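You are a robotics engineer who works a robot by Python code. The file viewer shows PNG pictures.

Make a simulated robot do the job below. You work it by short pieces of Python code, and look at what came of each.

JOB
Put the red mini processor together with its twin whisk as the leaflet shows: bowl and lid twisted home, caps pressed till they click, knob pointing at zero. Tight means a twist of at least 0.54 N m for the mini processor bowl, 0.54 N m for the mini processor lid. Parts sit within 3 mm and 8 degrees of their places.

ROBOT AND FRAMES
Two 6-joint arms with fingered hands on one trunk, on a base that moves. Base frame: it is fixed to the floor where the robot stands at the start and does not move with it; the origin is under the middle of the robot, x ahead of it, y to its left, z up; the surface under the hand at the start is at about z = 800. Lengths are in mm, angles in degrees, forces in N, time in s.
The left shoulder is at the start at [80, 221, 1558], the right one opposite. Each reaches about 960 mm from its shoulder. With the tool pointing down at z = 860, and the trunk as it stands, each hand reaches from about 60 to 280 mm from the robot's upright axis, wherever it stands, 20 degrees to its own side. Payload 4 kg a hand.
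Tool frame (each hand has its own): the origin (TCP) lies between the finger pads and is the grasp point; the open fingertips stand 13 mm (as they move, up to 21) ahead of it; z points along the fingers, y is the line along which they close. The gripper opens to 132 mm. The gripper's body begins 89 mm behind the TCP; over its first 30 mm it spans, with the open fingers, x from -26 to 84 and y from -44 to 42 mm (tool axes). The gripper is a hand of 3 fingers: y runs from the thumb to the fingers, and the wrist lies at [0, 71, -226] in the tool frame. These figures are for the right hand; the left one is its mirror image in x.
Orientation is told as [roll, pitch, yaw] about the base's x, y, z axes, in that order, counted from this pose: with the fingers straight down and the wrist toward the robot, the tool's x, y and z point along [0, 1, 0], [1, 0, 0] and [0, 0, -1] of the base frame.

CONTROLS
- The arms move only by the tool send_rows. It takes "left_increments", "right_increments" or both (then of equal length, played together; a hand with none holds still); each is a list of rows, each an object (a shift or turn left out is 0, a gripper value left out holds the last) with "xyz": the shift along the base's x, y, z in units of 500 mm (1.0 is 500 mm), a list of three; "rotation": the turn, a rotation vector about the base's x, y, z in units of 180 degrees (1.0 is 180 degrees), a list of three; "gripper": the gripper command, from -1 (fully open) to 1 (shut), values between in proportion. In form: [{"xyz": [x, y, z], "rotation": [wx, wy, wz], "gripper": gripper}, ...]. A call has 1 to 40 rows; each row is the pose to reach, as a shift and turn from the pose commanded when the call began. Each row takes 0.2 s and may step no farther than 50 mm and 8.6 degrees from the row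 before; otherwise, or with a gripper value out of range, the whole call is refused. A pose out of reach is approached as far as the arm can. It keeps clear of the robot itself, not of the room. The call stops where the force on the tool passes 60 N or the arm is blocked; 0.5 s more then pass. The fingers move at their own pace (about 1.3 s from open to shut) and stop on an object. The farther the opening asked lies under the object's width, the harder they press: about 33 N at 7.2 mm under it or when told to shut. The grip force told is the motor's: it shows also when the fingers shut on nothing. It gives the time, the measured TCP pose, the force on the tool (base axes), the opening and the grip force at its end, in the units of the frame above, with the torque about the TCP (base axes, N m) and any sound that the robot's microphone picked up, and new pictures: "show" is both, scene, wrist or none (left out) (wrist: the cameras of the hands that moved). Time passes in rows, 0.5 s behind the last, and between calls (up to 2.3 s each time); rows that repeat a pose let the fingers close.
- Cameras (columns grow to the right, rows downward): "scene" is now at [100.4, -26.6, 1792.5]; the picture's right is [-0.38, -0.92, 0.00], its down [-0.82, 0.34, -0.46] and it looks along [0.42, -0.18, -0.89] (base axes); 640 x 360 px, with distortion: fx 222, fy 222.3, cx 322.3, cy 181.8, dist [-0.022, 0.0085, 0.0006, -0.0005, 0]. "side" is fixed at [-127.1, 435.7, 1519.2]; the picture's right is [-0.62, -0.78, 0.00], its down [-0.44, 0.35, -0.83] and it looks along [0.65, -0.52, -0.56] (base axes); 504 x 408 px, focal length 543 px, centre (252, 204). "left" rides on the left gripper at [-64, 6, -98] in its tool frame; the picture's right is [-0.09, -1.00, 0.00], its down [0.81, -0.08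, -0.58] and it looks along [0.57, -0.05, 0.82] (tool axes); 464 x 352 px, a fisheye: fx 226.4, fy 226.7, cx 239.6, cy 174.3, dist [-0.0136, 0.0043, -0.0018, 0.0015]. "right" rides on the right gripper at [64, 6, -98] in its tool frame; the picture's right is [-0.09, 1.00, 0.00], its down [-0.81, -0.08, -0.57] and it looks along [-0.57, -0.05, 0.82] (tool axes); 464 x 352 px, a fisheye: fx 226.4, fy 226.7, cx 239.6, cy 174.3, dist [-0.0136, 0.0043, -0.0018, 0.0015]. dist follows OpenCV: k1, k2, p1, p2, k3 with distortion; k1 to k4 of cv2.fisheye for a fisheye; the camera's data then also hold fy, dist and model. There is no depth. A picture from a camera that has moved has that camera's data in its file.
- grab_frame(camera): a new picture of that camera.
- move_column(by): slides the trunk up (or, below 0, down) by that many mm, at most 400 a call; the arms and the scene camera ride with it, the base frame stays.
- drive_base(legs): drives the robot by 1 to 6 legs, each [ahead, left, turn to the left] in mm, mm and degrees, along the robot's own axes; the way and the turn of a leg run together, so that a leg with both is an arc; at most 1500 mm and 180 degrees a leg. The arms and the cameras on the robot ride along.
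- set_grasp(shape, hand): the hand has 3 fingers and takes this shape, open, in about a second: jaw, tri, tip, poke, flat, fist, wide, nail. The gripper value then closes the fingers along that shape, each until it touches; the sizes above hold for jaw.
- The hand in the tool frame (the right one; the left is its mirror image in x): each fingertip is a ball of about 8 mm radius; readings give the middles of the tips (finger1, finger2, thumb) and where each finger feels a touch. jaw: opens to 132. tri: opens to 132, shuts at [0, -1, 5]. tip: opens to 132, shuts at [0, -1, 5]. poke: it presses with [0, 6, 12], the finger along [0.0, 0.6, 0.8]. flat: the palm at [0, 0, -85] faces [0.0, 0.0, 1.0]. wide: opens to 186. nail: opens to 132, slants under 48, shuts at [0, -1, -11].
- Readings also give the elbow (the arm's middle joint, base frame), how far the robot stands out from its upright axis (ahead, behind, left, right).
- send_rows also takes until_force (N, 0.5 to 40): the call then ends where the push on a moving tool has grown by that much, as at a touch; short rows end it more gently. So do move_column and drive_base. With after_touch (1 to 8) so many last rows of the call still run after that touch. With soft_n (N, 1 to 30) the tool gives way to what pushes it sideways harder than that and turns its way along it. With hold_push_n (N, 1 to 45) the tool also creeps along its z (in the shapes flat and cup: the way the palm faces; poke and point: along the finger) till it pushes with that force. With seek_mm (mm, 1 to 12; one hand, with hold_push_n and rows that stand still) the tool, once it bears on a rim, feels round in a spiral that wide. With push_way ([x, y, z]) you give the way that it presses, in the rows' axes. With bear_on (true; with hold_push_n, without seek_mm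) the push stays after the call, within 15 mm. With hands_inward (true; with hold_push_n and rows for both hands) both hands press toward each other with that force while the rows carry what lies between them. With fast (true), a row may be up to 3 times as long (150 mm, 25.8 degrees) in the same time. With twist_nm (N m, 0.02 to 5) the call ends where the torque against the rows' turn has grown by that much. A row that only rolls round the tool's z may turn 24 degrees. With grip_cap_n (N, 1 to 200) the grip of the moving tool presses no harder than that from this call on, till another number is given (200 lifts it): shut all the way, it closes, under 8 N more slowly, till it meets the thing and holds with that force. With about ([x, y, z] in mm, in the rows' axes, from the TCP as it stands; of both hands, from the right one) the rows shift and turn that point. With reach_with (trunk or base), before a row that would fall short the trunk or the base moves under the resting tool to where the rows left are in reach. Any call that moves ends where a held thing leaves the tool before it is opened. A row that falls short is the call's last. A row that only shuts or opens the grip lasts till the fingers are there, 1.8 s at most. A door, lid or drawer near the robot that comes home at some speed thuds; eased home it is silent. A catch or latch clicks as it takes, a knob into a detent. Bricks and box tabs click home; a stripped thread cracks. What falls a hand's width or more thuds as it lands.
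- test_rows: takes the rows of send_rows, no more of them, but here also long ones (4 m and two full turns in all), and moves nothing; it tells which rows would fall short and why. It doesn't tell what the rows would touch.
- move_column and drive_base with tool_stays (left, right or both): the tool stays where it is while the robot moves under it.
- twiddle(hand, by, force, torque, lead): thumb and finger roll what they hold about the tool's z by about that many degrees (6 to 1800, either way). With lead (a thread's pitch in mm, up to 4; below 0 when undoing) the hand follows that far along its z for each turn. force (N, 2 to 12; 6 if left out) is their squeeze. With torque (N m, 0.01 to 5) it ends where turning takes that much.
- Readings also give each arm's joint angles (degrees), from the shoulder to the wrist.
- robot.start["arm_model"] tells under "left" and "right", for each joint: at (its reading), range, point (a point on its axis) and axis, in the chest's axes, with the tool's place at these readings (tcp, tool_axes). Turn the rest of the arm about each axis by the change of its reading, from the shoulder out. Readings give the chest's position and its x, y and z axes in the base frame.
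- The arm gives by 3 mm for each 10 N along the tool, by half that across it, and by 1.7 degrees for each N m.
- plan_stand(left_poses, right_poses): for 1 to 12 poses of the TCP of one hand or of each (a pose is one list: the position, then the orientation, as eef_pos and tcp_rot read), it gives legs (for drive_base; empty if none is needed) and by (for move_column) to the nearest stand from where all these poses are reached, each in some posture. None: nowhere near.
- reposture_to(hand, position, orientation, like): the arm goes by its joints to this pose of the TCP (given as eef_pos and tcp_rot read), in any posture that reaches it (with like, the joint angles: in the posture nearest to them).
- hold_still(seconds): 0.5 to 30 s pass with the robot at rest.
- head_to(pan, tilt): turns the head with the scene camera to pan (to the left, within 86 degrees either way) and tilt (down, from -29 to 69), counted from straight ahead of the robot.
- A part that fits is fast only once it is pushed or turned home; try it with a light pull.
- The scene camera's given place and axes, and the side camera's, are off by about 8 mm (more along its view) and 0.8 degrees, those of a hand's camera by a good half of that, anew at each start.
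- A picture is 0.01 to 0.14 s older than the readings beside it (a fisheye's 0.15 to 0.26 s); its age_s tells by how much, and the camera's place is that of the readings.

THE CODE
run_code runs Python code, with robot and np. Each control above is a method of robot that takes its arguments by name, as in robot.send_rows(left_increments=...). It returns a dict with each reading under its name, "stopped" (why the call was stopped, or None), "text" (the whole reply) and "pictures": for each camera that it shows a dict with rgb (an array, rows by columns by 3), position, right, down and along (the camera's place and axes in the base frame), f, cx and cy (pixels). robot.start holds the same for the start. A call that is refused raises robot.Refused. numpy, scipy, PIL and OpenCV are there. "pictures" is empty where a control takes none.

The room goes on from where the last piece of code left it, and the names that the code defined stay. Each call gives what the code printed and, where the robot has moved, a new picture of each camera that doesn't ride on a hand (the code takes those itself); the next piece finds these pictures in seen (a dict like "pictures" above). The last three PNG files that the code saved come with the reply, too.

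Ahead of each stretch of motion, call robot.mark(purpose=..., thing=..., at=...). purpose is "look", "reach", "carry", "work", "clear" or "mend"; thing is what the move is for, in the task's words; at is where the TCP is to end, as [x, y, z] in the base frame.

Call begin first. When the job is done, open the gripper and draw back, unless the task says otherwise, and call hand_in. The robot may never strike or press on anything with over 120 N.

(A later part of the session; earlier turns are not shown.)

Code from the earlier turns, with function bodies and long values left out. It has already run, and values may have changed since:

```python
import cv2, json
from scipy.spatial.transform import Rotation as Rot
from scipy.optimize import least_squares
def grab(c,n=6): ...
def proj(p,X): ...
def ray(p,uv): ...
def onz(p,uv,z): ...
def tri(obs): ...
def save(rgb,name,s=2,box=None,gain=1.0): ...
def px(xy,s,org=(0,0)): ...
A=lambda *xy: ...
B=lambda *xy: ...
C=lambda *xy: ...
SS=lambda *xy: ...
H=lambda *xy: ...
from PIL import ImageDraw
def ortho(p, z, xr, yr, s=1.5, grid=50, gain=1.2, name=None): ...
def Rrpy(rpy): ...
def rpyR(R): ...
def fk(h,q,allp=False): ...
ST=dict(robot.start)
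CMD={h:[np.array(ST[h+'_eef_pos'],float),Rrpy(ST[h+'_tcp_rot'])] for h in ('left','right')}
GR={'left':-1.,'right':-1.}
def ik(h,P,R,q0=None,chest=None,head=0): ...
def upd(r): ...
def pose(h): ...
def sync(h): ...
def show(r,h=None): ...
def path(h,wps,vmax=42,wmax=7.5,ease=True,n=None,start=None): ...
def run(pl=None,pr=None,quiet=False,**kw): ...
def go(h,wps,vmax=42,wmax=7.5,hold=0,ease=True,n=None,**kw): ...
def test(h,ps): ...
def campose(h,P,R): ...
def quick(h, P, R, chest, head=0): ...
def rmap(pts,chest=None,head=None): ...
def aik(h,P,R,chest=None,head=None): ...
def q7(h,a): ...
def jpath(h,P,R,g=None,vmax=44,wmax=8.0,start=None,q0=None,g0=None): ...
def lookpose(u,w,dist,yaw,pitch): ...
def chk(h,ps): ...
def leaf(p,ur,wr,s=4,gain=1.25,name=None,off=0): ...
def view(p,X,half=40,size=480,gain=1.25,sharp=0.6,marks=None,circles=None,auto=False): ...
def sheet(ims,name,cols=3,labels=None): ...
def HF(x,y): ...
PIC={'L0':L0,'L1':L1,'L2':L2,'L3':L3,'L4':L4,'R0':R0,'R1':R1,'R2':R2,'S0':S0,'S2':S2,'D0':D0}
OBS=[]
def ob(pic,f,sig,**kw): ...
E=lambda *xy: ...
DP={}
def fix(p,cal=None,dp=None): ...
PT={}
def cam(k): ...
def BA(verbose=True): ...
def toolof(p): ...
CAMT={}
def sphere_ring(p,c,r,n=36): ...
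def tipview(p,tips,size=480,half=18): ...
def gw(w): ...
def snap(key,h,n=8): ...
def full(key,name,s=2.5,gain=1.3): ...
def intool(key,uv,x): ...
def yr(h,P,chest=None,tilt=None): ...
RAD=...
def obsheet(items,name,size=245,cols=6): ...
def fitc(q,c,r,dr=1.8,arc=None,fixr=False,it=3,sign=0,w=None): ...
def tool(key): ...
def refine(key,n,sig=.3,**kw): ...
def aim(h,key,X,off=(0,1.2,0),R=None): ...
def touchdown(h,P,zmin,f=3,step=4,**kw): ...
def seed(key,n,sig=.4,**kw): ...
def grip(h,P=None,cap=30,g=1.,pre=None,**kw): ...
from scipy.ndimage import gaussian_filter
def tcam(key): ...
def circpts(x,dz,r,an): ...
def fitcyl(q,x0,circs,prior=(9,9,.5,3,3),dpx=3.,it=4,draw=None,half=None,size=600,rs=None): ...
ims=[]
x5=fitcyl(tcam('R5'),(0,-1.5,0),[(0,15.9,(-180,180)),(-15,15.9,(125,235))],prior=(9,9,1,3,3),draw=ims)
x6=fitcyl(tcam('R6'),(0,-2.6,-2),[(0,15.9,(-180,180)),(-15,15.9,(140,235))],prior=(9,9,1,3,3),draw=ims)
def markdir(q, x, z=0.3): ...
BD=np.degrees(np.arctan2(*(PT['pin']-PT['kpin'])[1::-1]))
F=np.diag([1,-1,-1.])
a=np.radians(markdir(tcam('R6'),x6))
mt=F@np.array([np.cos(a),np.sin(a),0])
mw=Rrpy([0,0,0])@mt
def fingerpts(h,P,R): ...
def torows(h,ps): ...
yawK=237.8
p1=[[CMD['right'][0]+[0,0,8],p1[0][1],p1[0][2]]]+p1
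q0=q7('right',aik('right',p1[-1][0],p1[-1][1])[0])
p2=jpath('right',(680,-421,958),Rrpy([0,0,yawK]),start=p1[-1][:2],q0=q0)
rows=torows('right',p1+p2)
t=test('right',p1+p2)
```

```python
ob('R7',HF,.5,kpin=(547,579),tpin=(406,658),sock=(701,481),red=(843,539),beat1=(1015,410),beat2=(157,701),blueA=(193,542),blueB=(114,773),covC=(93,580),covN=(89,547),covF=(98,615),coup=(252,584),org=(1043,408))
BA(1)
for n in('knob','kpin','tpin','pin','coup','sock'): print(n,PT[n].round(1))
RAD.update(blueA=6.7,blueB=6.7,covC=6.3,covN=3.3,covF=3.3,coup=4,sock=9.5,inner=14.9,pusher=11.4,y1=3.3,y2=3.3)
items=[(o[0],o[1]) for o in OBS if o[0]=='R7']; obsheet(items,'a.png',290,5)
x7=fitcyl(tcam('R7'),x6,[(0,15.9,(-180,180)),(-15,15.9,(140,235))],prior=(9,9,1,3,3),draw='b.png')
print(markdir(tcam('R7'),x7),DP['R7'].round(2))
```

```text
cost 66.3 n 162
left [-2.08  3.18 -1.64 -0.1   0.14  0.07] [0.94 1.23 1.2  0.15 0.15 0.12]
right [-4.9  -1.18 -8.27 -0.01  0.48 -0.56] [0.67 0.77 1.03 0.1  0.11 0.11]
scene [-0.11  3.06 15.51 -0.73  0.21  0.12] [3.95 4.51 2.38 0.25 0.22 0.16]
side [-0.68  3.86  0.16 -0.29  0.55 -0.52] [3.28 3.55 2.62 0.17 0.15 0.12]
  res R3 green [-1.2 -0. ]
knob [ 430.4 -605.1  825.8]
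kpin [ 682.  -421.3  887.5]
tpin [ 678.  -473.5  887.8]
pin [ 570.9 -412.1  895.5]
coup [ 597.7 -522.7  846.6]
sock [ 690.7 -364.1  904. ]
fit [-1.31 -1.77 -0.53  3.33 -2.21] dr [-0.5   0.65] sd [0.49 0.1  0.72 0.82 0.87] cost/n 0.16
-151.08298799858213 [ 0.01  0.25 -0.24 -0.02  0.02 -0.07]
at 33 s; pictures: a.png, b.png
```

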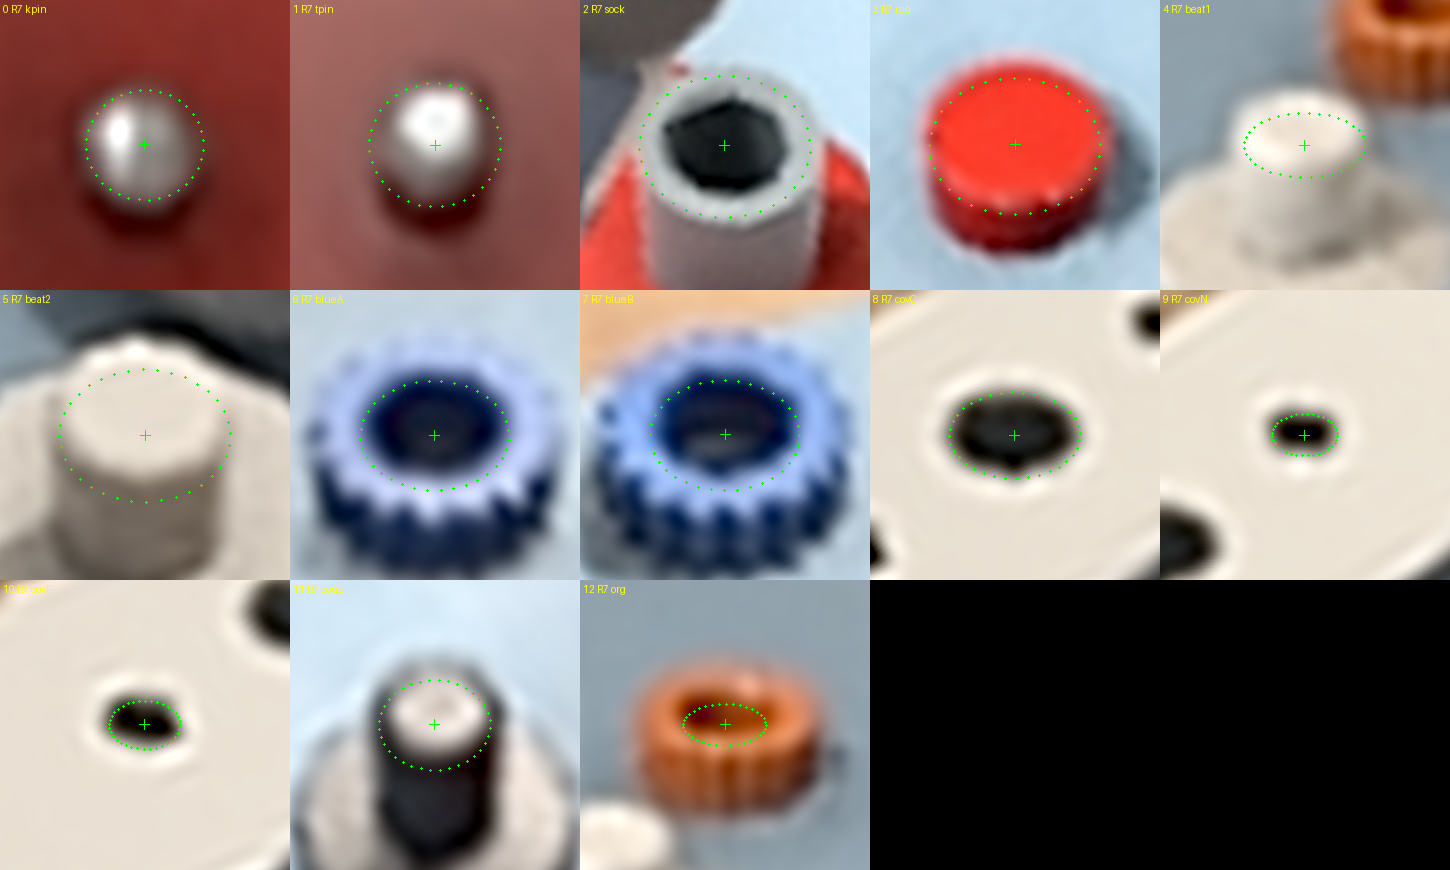

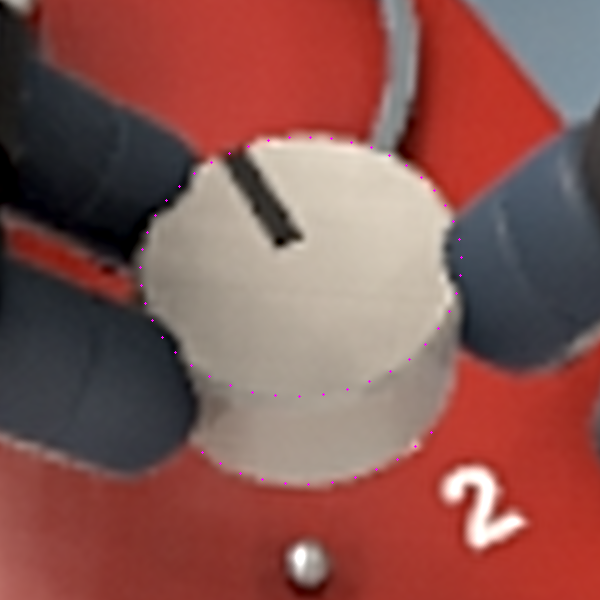

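```python
def held(x,dz):
    """x: fit in z-up tool frame; returns (point in tool frame dz below the fitted centre, up axis in tool frame)"""
    Rm=Rot.from_rotvec(np.radians([x[3],x[4],0])).as_matrix()
    return F@(np.array(x[:3])+Rm@np.array([0,0,dz])),F@Rm[:,2]
def placecmd(h,key,pt,axis,X,dyaw=0,up=(0,0,1.)):
    """commanded pose that brings tool point pt to X with tool-frame axis upright"""
    P,Rm=tool(key); Pc,Rc=PIC[key]['cmd']
    a=Rm@axis; v=np.cross(a,np.array(up)/np.linalg.norm(up)); D=Rot.from_euler('z',dyaw,degrees=True).as_matrix()@Rot.from_rotvec(v).as_matrix()
    return Pc+np.array(X,float)-D@Rm@pt-P, D@Rc
def Z(P,dz): return np.array(P,float)+[0,0,dz]
def hz(h,pt):
    P,R=pose(h); return (P+R@pt).round(1)
kp,ka=held([-0.9,-1.7,-1.4,2.5,0],-15); print(kp,ka)
Pm,Rm=tool('R7'); a=np.radians(-151.7); mw=Rm@F@np.array([np.cos(a),np.sin(a),0]); dy=(175.2-np.degrees(np.arctan2(mw[1],mw[0]))+180)%360-180; print(dy)
Pk,Rk=placecmd('right','R7',kp,ka,PT['kpin'],dy); print(Pk,rpyR(Rk))
robot.mark(purpose='carry',thing='white knob onto its pin',at=list(Z(Pk,-10)))
go('right',[(Z(Pk,22),Rk),(Z(Pk,5),Rk)],vmax=20)
r=touchdown('right',Z(Pk,5),Pk[2]-14,4,3); print('knob bottom',hz('right',kp))
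snap('R8','right'); full('R8','a.png')
```

```text
[-0.9         1.04570919 16.38572332] [ 0.          0.04361939 -0.99904822]
-0.7277269472550643
[ 684.04527996 -421.57778768  905.04673726] [  -0.20393561   -2.79468759 -122.92275232]
t=34.1 stop=None
 right pos [682.4, -421.6, 908.1] rot [-0.3, -2.6, -123.1] F [0.6, -0.4, -0.4] T [0.0, 0.01, -0.02] w 26.9 g 29.5 q [-1.7, 23.3, 0.0, 86.2, 31.8, -88.6, 125.9]
  right_touch: [[8.2, 15.0, 4.5], [-9.1, 15.1, 3.6], [-1.1, -13.9, 3.0]]
  right joints allow a turn about the tool's z of: [40.0, -50.0]
t=35.9 stop=stopped in row 7 (right hand): the force on the tool changed by as much as was asked; the commanded pose now lies on the row's line, as far along as the tool got
 right pos [682.3, -420.5, 898.2] rot [-0.4, -2.3, -123.0] F [-0.7, 1.2, -0.4] T [0.07, 0.03, -0.01] w 26.9 g 29.7 q [-1.8, 22.9, 0.0, 84.8, 31.9, -87.0, 125.1]
  right_touch: [[8.4, 14.8, 3.7], [-8.8, 14.7, 4.0], [-0.1, -14.6, 2.6]]
  right joints allow a turn about the tool's z of: [40.0, -50.0]
  heard: snap
  stopped in row 7 (right hand): the force on the tool changed by as much as was asked; the commanded pose now lies on the row's line, as far along as the tool got
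knob bottom [ 680.5 -421.4  881.9]
R8 tcp [ 682.8 -420.8  897.8] read-cam [-1.   0.6  0.7] tcp-cmd [ 0.5 -0.3 -0.4]
at 36 s; pictures: scene, side, a.png
```

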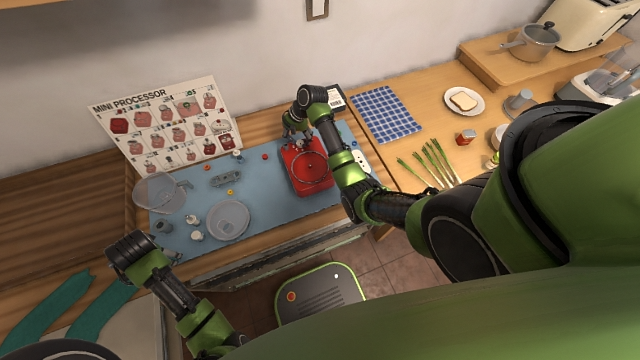

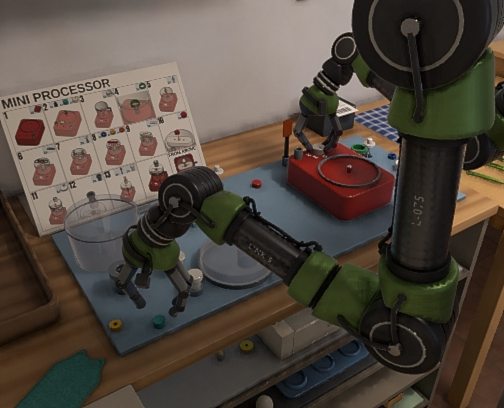

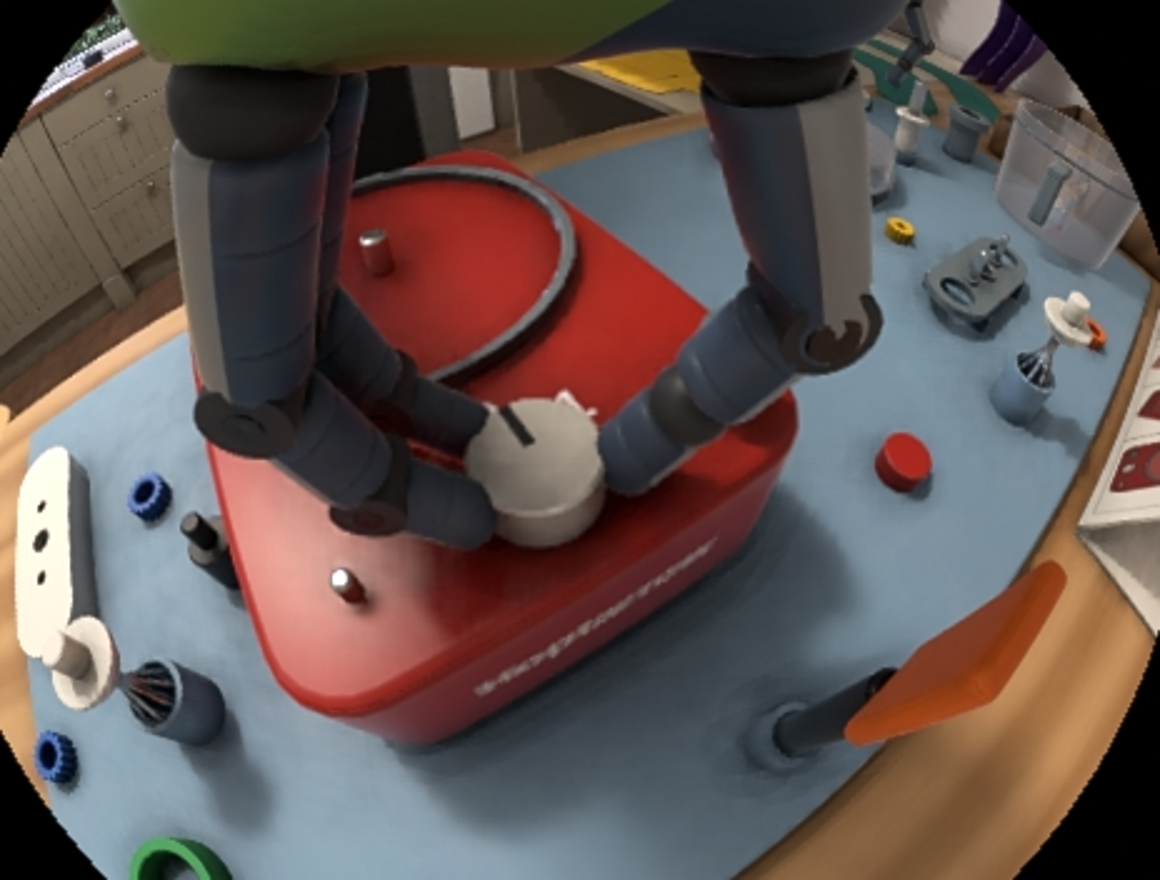

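```python
robot.mark(purpose='work',thing='press the white knob home and check it',at=list(Z(CMD['right'][0],-3)))
P=CMD['right'][0].copy()
r=touchdown('right',P,P[2]-8,12,1.5); print('knob bottom',hz('right',kp))
def pull(h,f=5,up=5,step=1.25):
    P,R=CMD[h]; ps=[[Z(P,d),R,GR[h]] for d in np.arange(step,up+.01,step)]
    return run(ps if h=='left' else None,ps if h=='right' else None,until_force=f)
f0=r['right_ft_force'][2]
r=pull('right',max(f0,0)+4,8); print('knob bottom',hz('right',kp))
snap('R9','right'); x9=fitcyl(tcam('R9'),x7,[(0,15.9,(-180,180)),(-15,15.9,(140,235))],prior=(9,9,1,3,3),draw='b.png')
```

```text
t=37.8 stop=stopped in row 6 (right hand): the force on the tool changed by as much as was asked; the commanded pose now lies on the row's line, as far along as the tool got
 right pos [682.3, -420.7, 897.8] rot [-0.3, -2.3, -122.9] F [-1.7, 1.2, 2.6] T [0.05, -0.05, -0.07] w 27.4 g 30.4 q [-1.8, 22.9, 0.0, 84.7, 31.9, -86.8, 124.9]
  right_touch: [[7.9, 14.9, 3.3], [-8.8, 15.5, 4.2], [-0.5, -14.2, 3.4]]
  right joints allow a turn about the tool's z of: [40.0, -50.0]
  stopped in row 6 (right hand): the force on the tool changed by as much as was asked; the commanded pose now lies on the row's line, as far along as the tool got
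knob bottom [ 680.5 -421.6  881.5]
t=39.4 stop=stopped in row 6 (right hand): the force on the tool changed by as much as was asked; the commanded pose now lies on the row's line, as far along as the tool got
 right pos [682.8, -420.4, 897.9] rot [-0.3, -2.5, -123.1] F [-0.5, -0.1, 1.2] T [-0.01, -0.02, 0.02] w 26.2 g 29.9 q [-1.9, 22.9, 0.0, 85.1, 31.8, -87.2, 125.2]
  right_touch: [[8.6, 14.2, 4.1], [-9.2, 13.9, 3.9], [0.5, -13.3, 3.6]]
  right joints allow a turn about the tool's z of: [40.0, -50.0]
  heard: pop
  stopped in row 6 (right hand): the force on the tool changed by as much as was asked; the commanded pose now lies on the row's line, as far along as the tool got
knob bottom [ 681.  -421.3  881.6]
R9 tcp [ 682.9 -420.5  898.4] read-cam [-0.2  0.2 -1. ] tcp-cmd [ 0.1 -0.1  0.5]
fit [-0.63 -1.08 -0.41  3.99  1.43] dr [-0.29  0.24] sd [0.49 0.12 0.72 1.01 0.92] cost/n 0.14
at 39 s; pictures: scene, side, b.png
```

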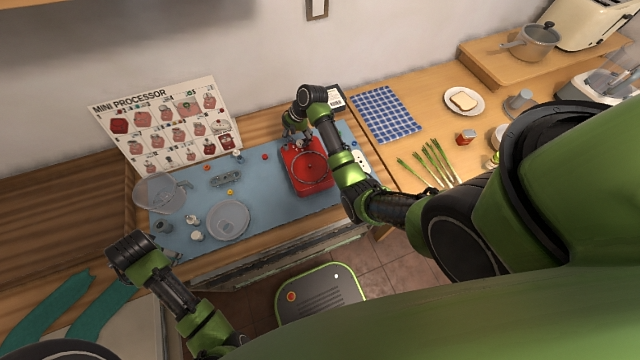

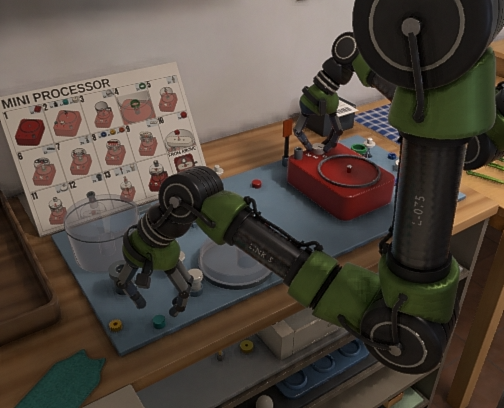

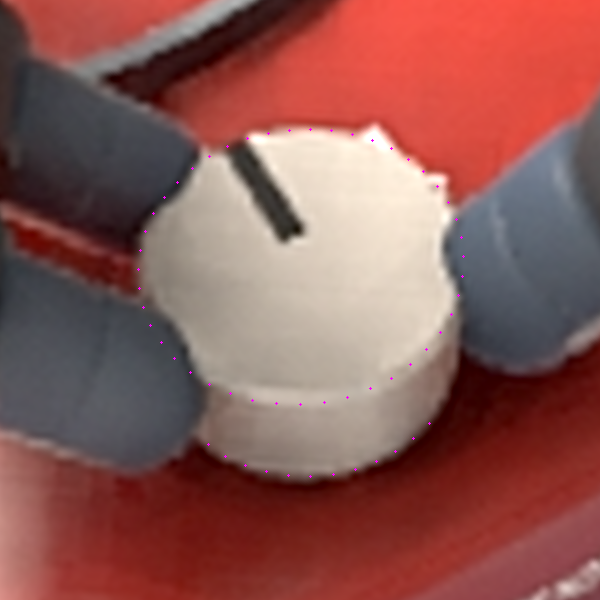

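```python
robot.mark(purpose='mend',thing='press the white knob home again',at=list(Z(CMD['right'][0],-1)))
P=CMD['right'][0].copy()
r=touchdown('right',P,P[2]-8,10,1.5); print('knob bottom',hz('right',kp))
```

```text
t=41.3 stop=stopped in row 6 (right hand): the force on the tool changed by as much as was asked; the commanded pose now lies on the row's line, as far along as the tool got
 right pos [682.5, -420.6, 896.9] rot [-0.2, -2.7, -122.9] F [-0.5, -2.2, 3.7] T [0.15, -0.08, 0.02] w 26.5 g 30.2 q [-2.0, 22.9, 0.0, 84.8, 31.5, -87.0, 125.0]
  right_touch: [[7.5, 15.0, 3.8], [-8.8, 14.9, 2.5], [0.2, -14.0, 3.2]]
  right joints allow a turn about the tool's z of: [40.0, -50.0]
  heard: snap
  stopped in row 6 (right hand): the force on the tool changed by as much as was asked; the commanded pose now lies on the row's line, as far along as the tool got
knob bottom [ 680.7 -421.6  880.6]
at 41 s; pictures: scene, side
```

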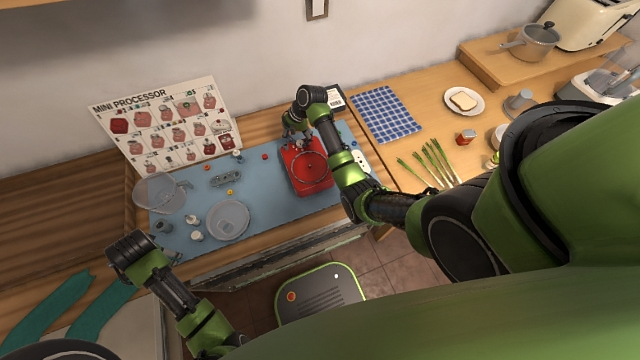

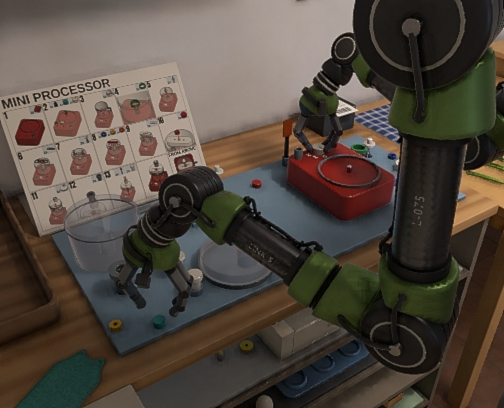

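```python
def release(h,w,up=45,vmax=22,**kw):
    P,R=CMD[h]; g=gw(w)
    ps=[[P,R,g],[P,R,g]]; GR[h]=g
    ps+=path(h,[(Z(P,up),None,None)],vmax=vmax)
    return run(ps if h=='left' else None,ps if h=='right' else None,**kw)
robot.mark(purpose='clear',thing='white knob',at=list(Z(CMD['right'][0],40)))
release('right',46,40)
snap('R10','right')
pr=path('right',[((640,-480,940),[0,0,205],gw(42)),((597,-523,912),[0,0,186],gw(38))],vmax=30,wmax=6.5); assert chk('right',pr)
robot.mark(purpose='reach',thing='black drive coupling',at=[597,-523,831])
run(None,pr); snap('R11','right'); full('R10','a.png'); full('R11','b.png')
```

```text
t=43.8 stop=None
 right pos [684.0, -420.0, 935.7] rot [-0.2, -2.8, -122.9] F [-1.0, 0.2, 0.1] T [0.02, 0.01, 0.04] w 45.3 g 0.1 q [-2.0, 24.5, 0.0, 89.0, 31.4, -92.0, 128.1]
  right joints allow a turn about the tool's z of: [40.0, -40.0]
R10 tcp [ 684.5 -420.6  935.8] read-cam [-0.9  1.1 -0.3] tcp-cmd [ 2.   0.  -1.1]
right reach margin 161 bend max 91 roll 130..164
t=46.2 stop=None
 right pos [597.0, -523.6, 912.3] rot [0.0, 0.3, -174.0] F [0.0, 0.7, -0.2] T [0.03, -0.01, 0.03] w 36.9 g 0.0 q [7.2, 6.1, 0.0, 110.2, 11.4, -77.4, 164.1]
  right joints allow a turn about the tool's z of: [0.0, -80.0]
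R11 tcp [ 597.8 -523.4  912.2] read-cam [-1.5 -0.3  0.1] tcp-cmd [ 0.8 -0.4  0.2]
at 46 s; pictures: scene, side, a.png, b.png
```

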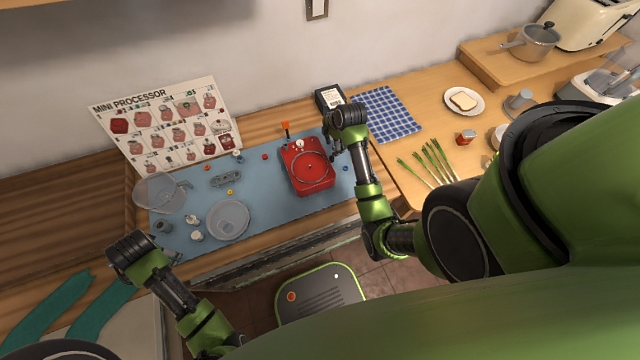

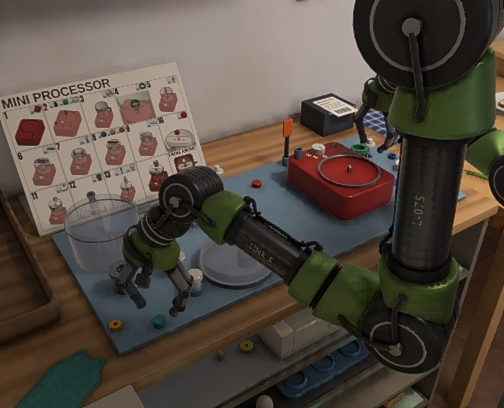

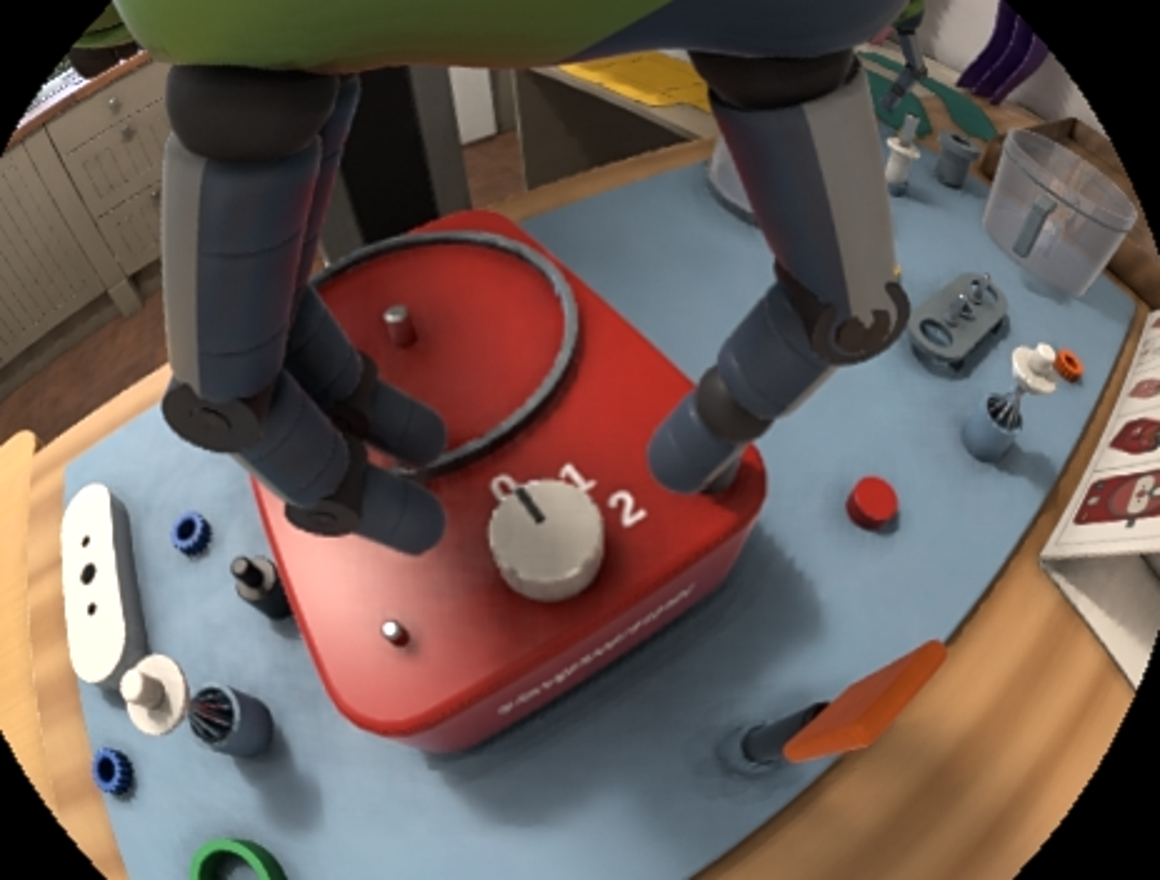

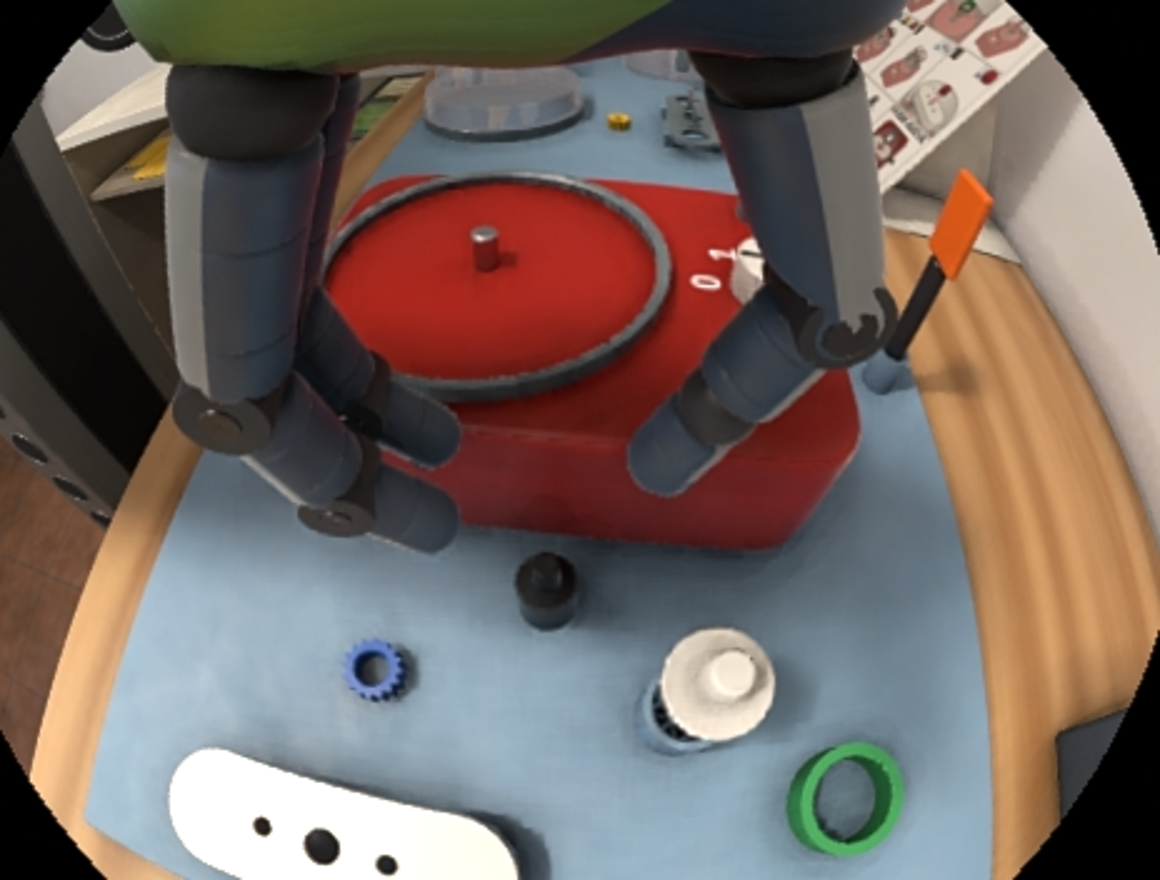

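```python
ob('R10',HF,.5,pin=(396,312),tpin=(393,631),red=(873,499),blueA=(189,531),blueB=(108,770),covC=(88,573),covN=(86,541),covF=(92,609),beat2=(137,683),beat1=(1046,351),org=(1070,362),coup=(241,566),d2=(628,508),knobP=(546,530))
ob('R11',HF,.5,pin=(485,233),blueA=(374,669),covC=(322,846),covN=(262,826),covF=(386,864),beat2=(734,674),green=(847,799),y2=(619,118),d0=(706,283),coup=(546,567))
ob('R7',HF,.5,d2=(619,550)); ob('R3',HF,.6,d2=(580,208),d0=(551,254)); ob('R1',H,.7,d0=(334,331),d2=(348,372)); ob('R2',HF,.6,d0=(503,284))
ob('R8',HF,.5,pin=(373,236),tpin=(342,580),red=(903,456),blueA=(146,495),blueB=(50,756),covC=(41,540),y2=(900,226),knobP=(535,457))
ob('R11',HF,1.5); 
import time; t=time.time(); BA(1); print(time.time()-t)
for n in('d0','d2','kpin','tpin','pin','coup','knobP','beat2','green'): print(n,PT[n].round(1))
q=cam('R10'); ims=[]
x=fitcyl(q,[*PT['kpin'][:2],896.5],[(0,15.8,(-180,180)),(-15,15.9,(125,235))],prior=(1,1,3,.5,.5),draw=ims,size=480); print('mark',markdir(q,x))
xc=fitcyl(cam('R11'),[*PT['coup'][:2],834],[(0,10,(-110,110)),(-24,10,(110,250))],prior=(1,1,3,.1,.1),draw=ims,size=480,rs=.6)
xc=fitcyl(cam('R3'),[*PT['coup'][:2],834],[(0,10,(-110,110)),(-24,10,(110,250))],prior=(1,1,3,.1,.1),draw=ims,size=480,rs=.6)
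ims.append(view(cam('R4'),[*PT['coup'][:2],828],28,480,auto=True,circles=[(*PT['coup'][:2],z,10) for z in(810,834)]+[(*PT['coup'],4)]))
ims.append(view(cam('R8'),[*PT['coup'][:2],828],28,480,auto=True,circles=[(*PT['coup'][:2],z,10) for z in(810,834)]+[(*PT['coup'],4)]))
ims.append(view(cam('R11'),Z(PT['pin'],-8),20,480,auto=True,circles=[(*PT['pin'][:2],z,4.5) for z in(880,PT['pin'][2])]))
sheet(ims,'a.png')
```

```text
cost 91.6 n 200
left [-2.03  3.67 -2.62 -0.12  0.12  0.11] [0.94 1.22 1.17 0.15 0.15 0.12]
right [-5.28 -1.47 -8.42 -0.08  0.55 -0.54] [0.57 0.7  0.99 0.08 0.09 0.1 ]
scene [ 0.04  3.   14.78 -0.73  0.2   0.16] [3.94 4.5  2.35 0.25 0.22 0.15]
side [-0.4   3.43  0.09 -0.27  0.54 -0.43] [3.23 3.5  2.58 0.17 0.15 0.12]
  res R1 beat1 [0.2 1.6]
  res R11 beat2 [0.2 1.1]
8.485879898071289
d0 [ 656.4 -419.8  881. ]
d2 [ 686.1 -393.2  880.5]
kpin [ 682.  -421.3  888. ]
tpin [ 678.  -473.6  888.4]
pin [ 570.6 -412.1  896.4]
coup [ 597.6 -522.7  847.2]
knobP [ 681.9 -421.4  894.2]
beat2 [ 643.8 -566.1  886.8]
green [ 703.3 -604.7  824.8]
fit [ 682.71 -422.02  897.24    0.09    0.01] dr [0.18 0.11] sd [0.49 0.27 1.11 0.45 0.45] cost/n 0.07
mark 173.52623588469137
fit [ 597.37 -523.    835.98   -0.01   -0.01] dr [0.5  0.83] sd [0.12 0.71 1.88 0.1  0.1 ] cost/n 0.06
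fit [ 597.5  -523.01  834.92   -0.     -0.01] dr [0.72 0.55] sd [0.33 0.64 1.89 0.1  0.1 ] cost/n 0.04
at 46 s; pictures: a.png
```

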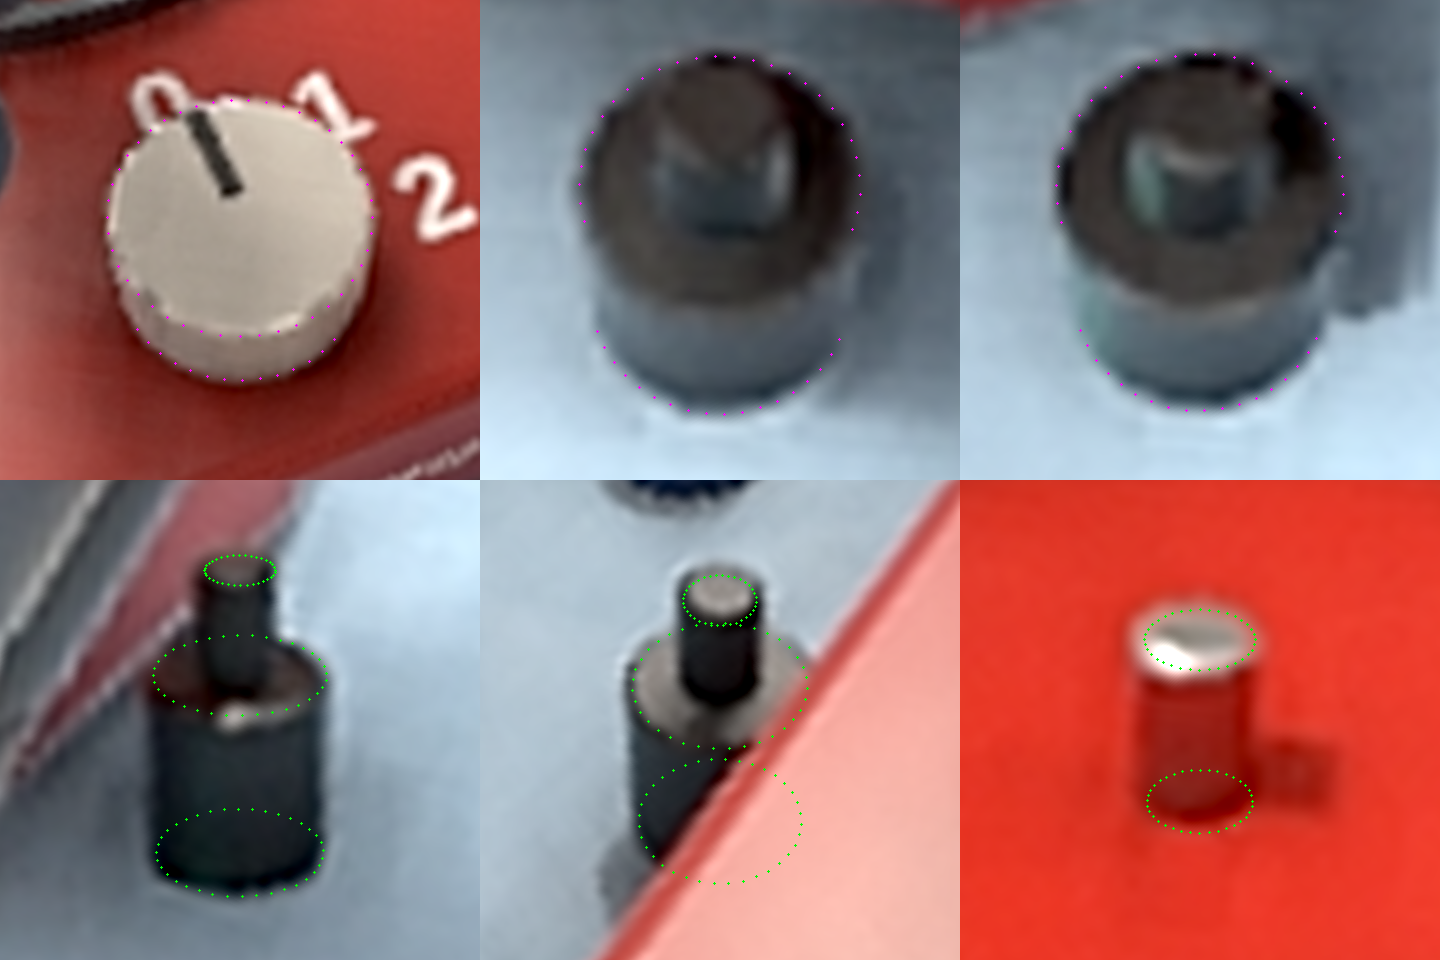

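```python
P=aim('right','R11',[597.5,-523,831],(0,2.4,0)); print(P)
robot.mark(purpose='reach',thing='black drive coupling',at=list(P))
pr=path('right',[(Z(P,60),None),(P,None)],vmax=24); assert chk('right',pr); run(None,pr)
r=grip('right',None,22)
snap('R12','right')
if 12<r['right_width']<24:
    Pl=aim('left','L6',[*PT['teal'][:2],829],(0,2.4,0)); print(Pl,PT['teal'])
    pr=path('right',[(Z(P,85),None),((590,-490,935),[0,0,197]),((571,-413,945),[0,0,215])],vmax=32,wmax=6.5); assert chk('right',pr)
    pl=path('left',[(Pl,None)],vmax=10)
    robot.mark(purpose='carry',thing='black drive coupling to the drive shaft',at=[571,-413,945])
    r=run(pl,pr); print(r['right_fingertips'])
    snap('R13','right'); snap('L7','left'); full('R13','b.png'); full('L7','c.png')
full('R12','a.png')
```

```text
[ 599.2761488  -522.98378779  830.6031178 ]
right reach margin 195 bend max 76 roll 162..164
t=47.6 stop=None
 right pos [602.1, -524.8, 830.1] rot [0.2, 0.0, -174.4] F [0.8, 0.3, -0.2] T [0.02, -0.01, 0.01] w 36.9 g 0.1 q [7.1, 3.8, 0.0, 99.0, 12.0, -64.3, 161.6]
  right joints allow a turn about the tool's z of: [0.0, -90.0]
t=49.2 stop=None
 right pos [601.9, -524.8, 830.2] rot [0.2, 0.0, -174.4] F [-0.3, 0.1, 0.6] T [0.03, 0.04, 0.01] w 12.4 g 22.2 q [7.1, 3.8, 0.0, 99.0, 12.0, -64.3, 161.6]
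  left_mean force: [0.15, 0.03, -0.01]
  right_mean force: [0.08, -0.09, 0.13]
  right_touch: [[7.5, 9.3, 4.9], [-8.1, 14.3, 4.8], [-1.6, -4.8, 2.2]]
  right joints allow a turn about the tool's z of: [0.0, -90.0]
[[13.1, 11.3, 3.7], [-11.9, 16.7, 5.0], [0.4, -11.4, 3.2]]
R12 tcp [ 600.8 -524.2  830.4] read-cam [ 2.3 -1.2 -0.4] tcp-cmd [ 1.5 -1.2 -0.2]
[491.85231361 144.25342315 829.07585995] [489.74571585 141.31256287 821.93511145]
right reach margin 204 bend max 88 roll 151..164
t=51.4 stop=None
 left pos [491.5, 142.4, 828.3] rot [-0.1, -0.1, -134.7] F [0.2, -0.7, -0.6] T [0.01, 0.03, -0.02] w 41.2 g 0.2 q [24.7, -12.6, 0.0, 115.6, -17.0, -66.7, -153.7]
 right pos [571.7, -415.2, 943.7] rot [0.3, 0.0, -145.2] F [0.3, 0.5, -0.7] T [-0.03, -0.02, -0.02] w 12.1 g 21.9 q [-3.8, 5.1, 0.0, 117.3, 21.5, -87.8, 150.6]
  right_touch: [[7.3, 8.7, 5.4], [-8.0, 14.4, 4.4], [-1.3, -5.8, 2.7]]
  left joints allow a turn about the tool's z of: [10.0, -80.0]
  right joints allow a turn about the tool's z of: [20.0, -50.0]
[[11.1, 11.5, 5.1], [-11.9, 16.7, 5.0], [0.4, -11.4, 3.2]]
R13 tcp [ 572.2 -414.6  943.4] read-cam [-1.1 -1.2  0.6] tcp-cmd [ 1.2 -1.6 -1.6]
L7 tcp [491.7 142.4 828.6] read-cam [-0.3 -0.1 -0.7] tcp-cmd [-0.2 -1.8 -0.4]
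at 51 s; pictures: scene, side, b.png, c.png, a.png
```

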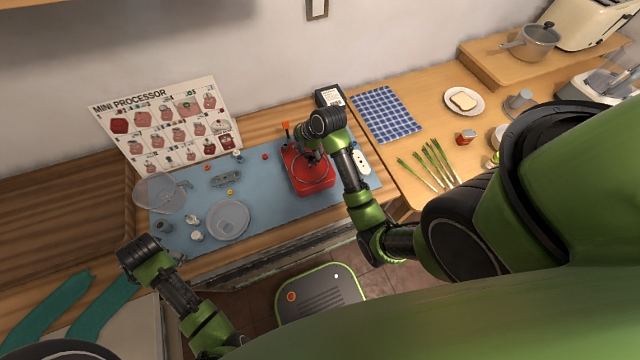

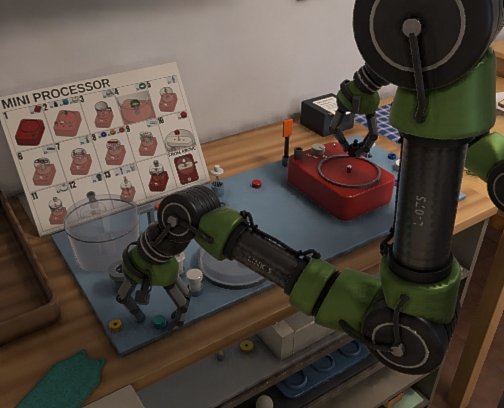

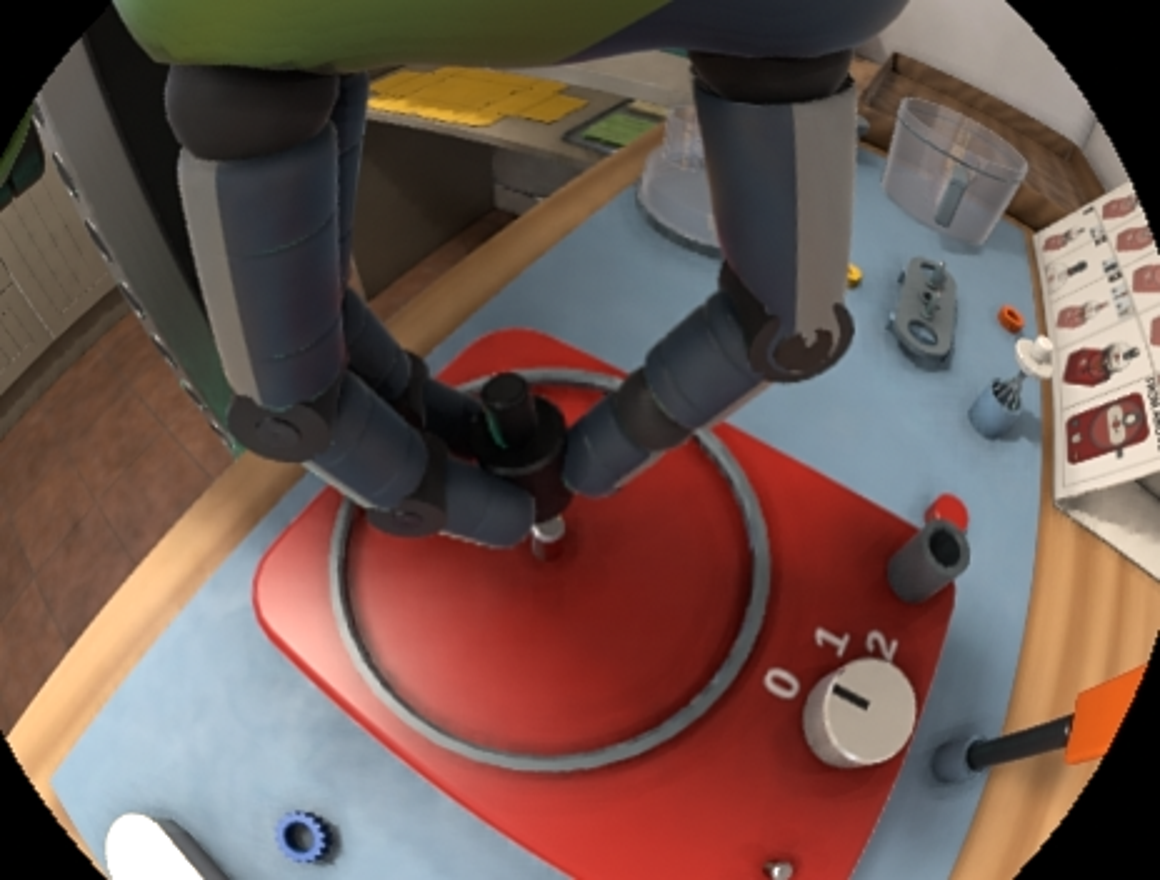

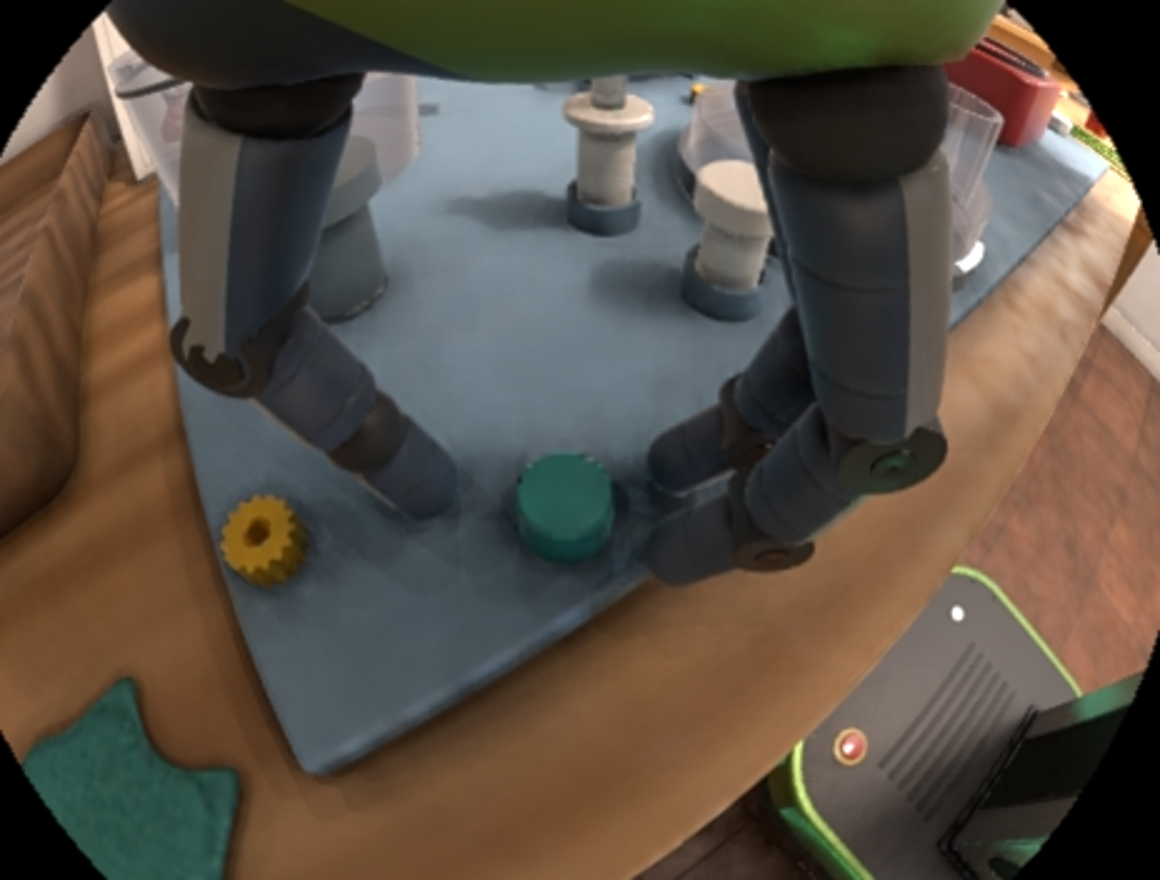

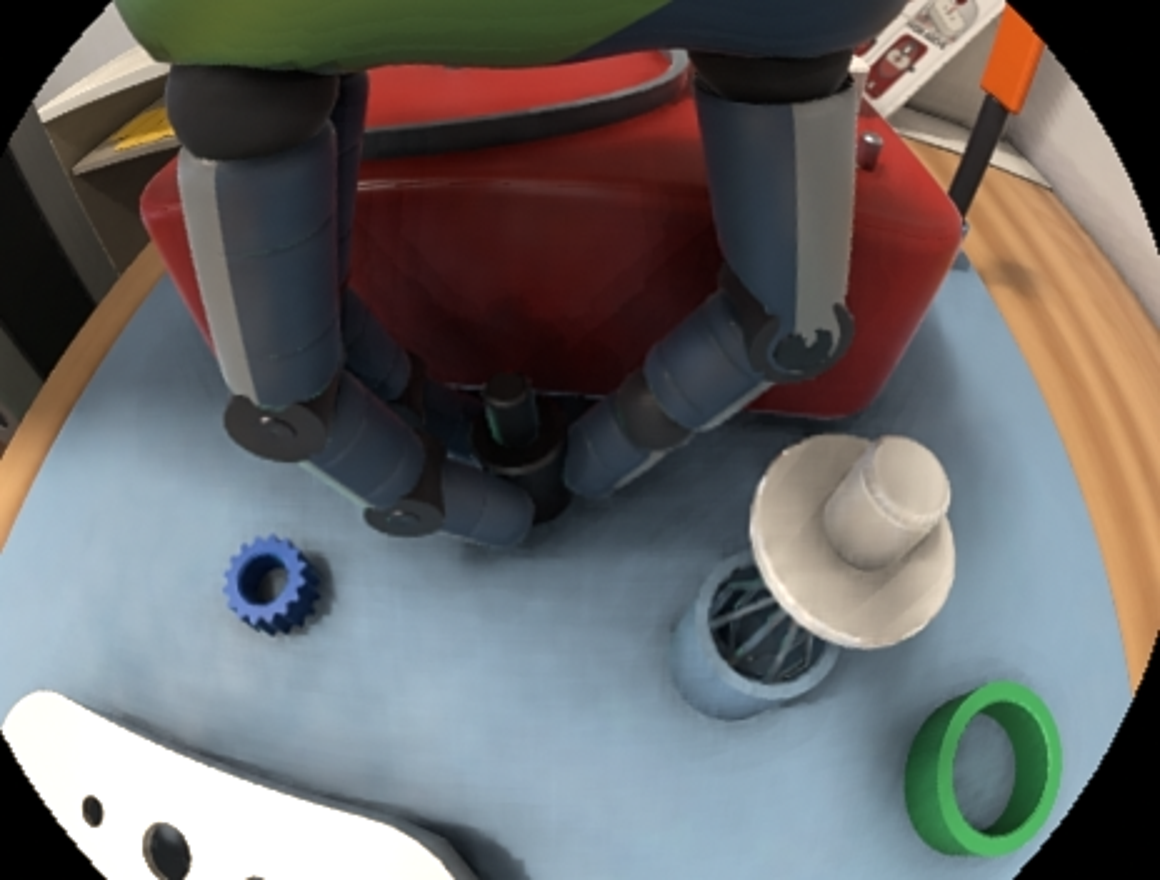

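```python
ob('R13',HF,.5,pin=(546,528),sock=(946,546),d0=(783,684),d2=(881,644),blueA=(302,837),tpin=(783,872),org=(1012,317),beat1=(1044,345))
ob('R12',HF,.5,blueA=(265,580),beat2=(911,479),green=(1000,770),tpin=(875,141),covN=(92,811),covC=(167,852))
ob('L7',HF,.5,teal=(565,493),y1=(258,531))
def reg(key):
    """register one picture against the known points, camera calibration fixed"""
    o=[x for x in OBS if x[0]==key and x[1] in PT]; X=np.array([PT[x[1]] for x in o]); U=np.array([x[2] for x in o]); S=np.array([x[3] for x in o])[:,None]
    f=lambda d:np.r_[((proj(fix(PIC[key],None,d),X)-U)/S).ravel(),d/np.array([.7,.7,.7,.1,.1,.1])]
    s=least_squares(f,np.zeros(6),loss='soft_l1',f_scale=2); DP[key]=s.x
    print(key,'dp',s.x.round(2),{x[1]:tuple(float(v) for v in e) for x,e in zip(o,(proj(cam(key),X)-U).round(1))})
for k in('R12','R13','L7'): reg(k)
def gam(q,g=.5):
    q=dict(q); q['rgb']=255*(np.clip(q['rgb'],0,255)/255)**g; return q
ims=[]
for k in('R12','R13'):
    x=fitcyl(gam(tcam(k)),(-1,-5.5,3,10,0),[(13,4.6,(-180,180)),(0,10.5,(150,215)),(0,10.5,(-80,-35)),(0,10.5,(40,80)),(-23,10.5,(160,230))],prior=(3,3,1,9,5),draw=ims,size=700,half=26,dpx=2.5)
sheet(ims,'a.png')
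```

```text
R12 dp [-0.79 -0.34 -1.04  0.01 -0.05  0.15] {'blueA': (-0.9, -0.1), 'beat2': (0.3, -0.4), 'green': (-0.0, 0.6), 'tpin': (0.2, 0.6), 'covN': (-0.0, -0.0), 'covC': (0.5, -0.4)}
R13 dp [-0.4  -3.17 -0.01  0.03  0.02 -0.81] {'pin': (-1.0, 0.7), 'sock': (0.4, -0.7), 'd0': (0.5, -0.2), 'd2': (-0.2, -0.3), 'blueA': (0.2, -0.0), 'tpin': (0.8, -0.1), 'org': (-0.6, 0.3), 'beat1': (-0.9, 0.5)}
L7 dp [-0.08  1.09 -0.46  0.04  0.01  0.02] {'teal': (0.2, -0.2), 'y1': (-0.0, -0.0)}
fit [-1.99 -5.29  2.33  5.84  4.1 ] dr [-0.24 -0.07 -0.15  0.06 -0.04] sd [0.58 0.14 0.8  0.65 0.68] cost/n 0.18
fit [-1.05 -4.67  3.64  6.65  7.3 ] dr [ 0.07 -0.12  0.36  0.09  0.08] sd [0.58 0.14 0.81 0.65 0.65] cost/n 0.20
at 51 s; pictures: a.png
```

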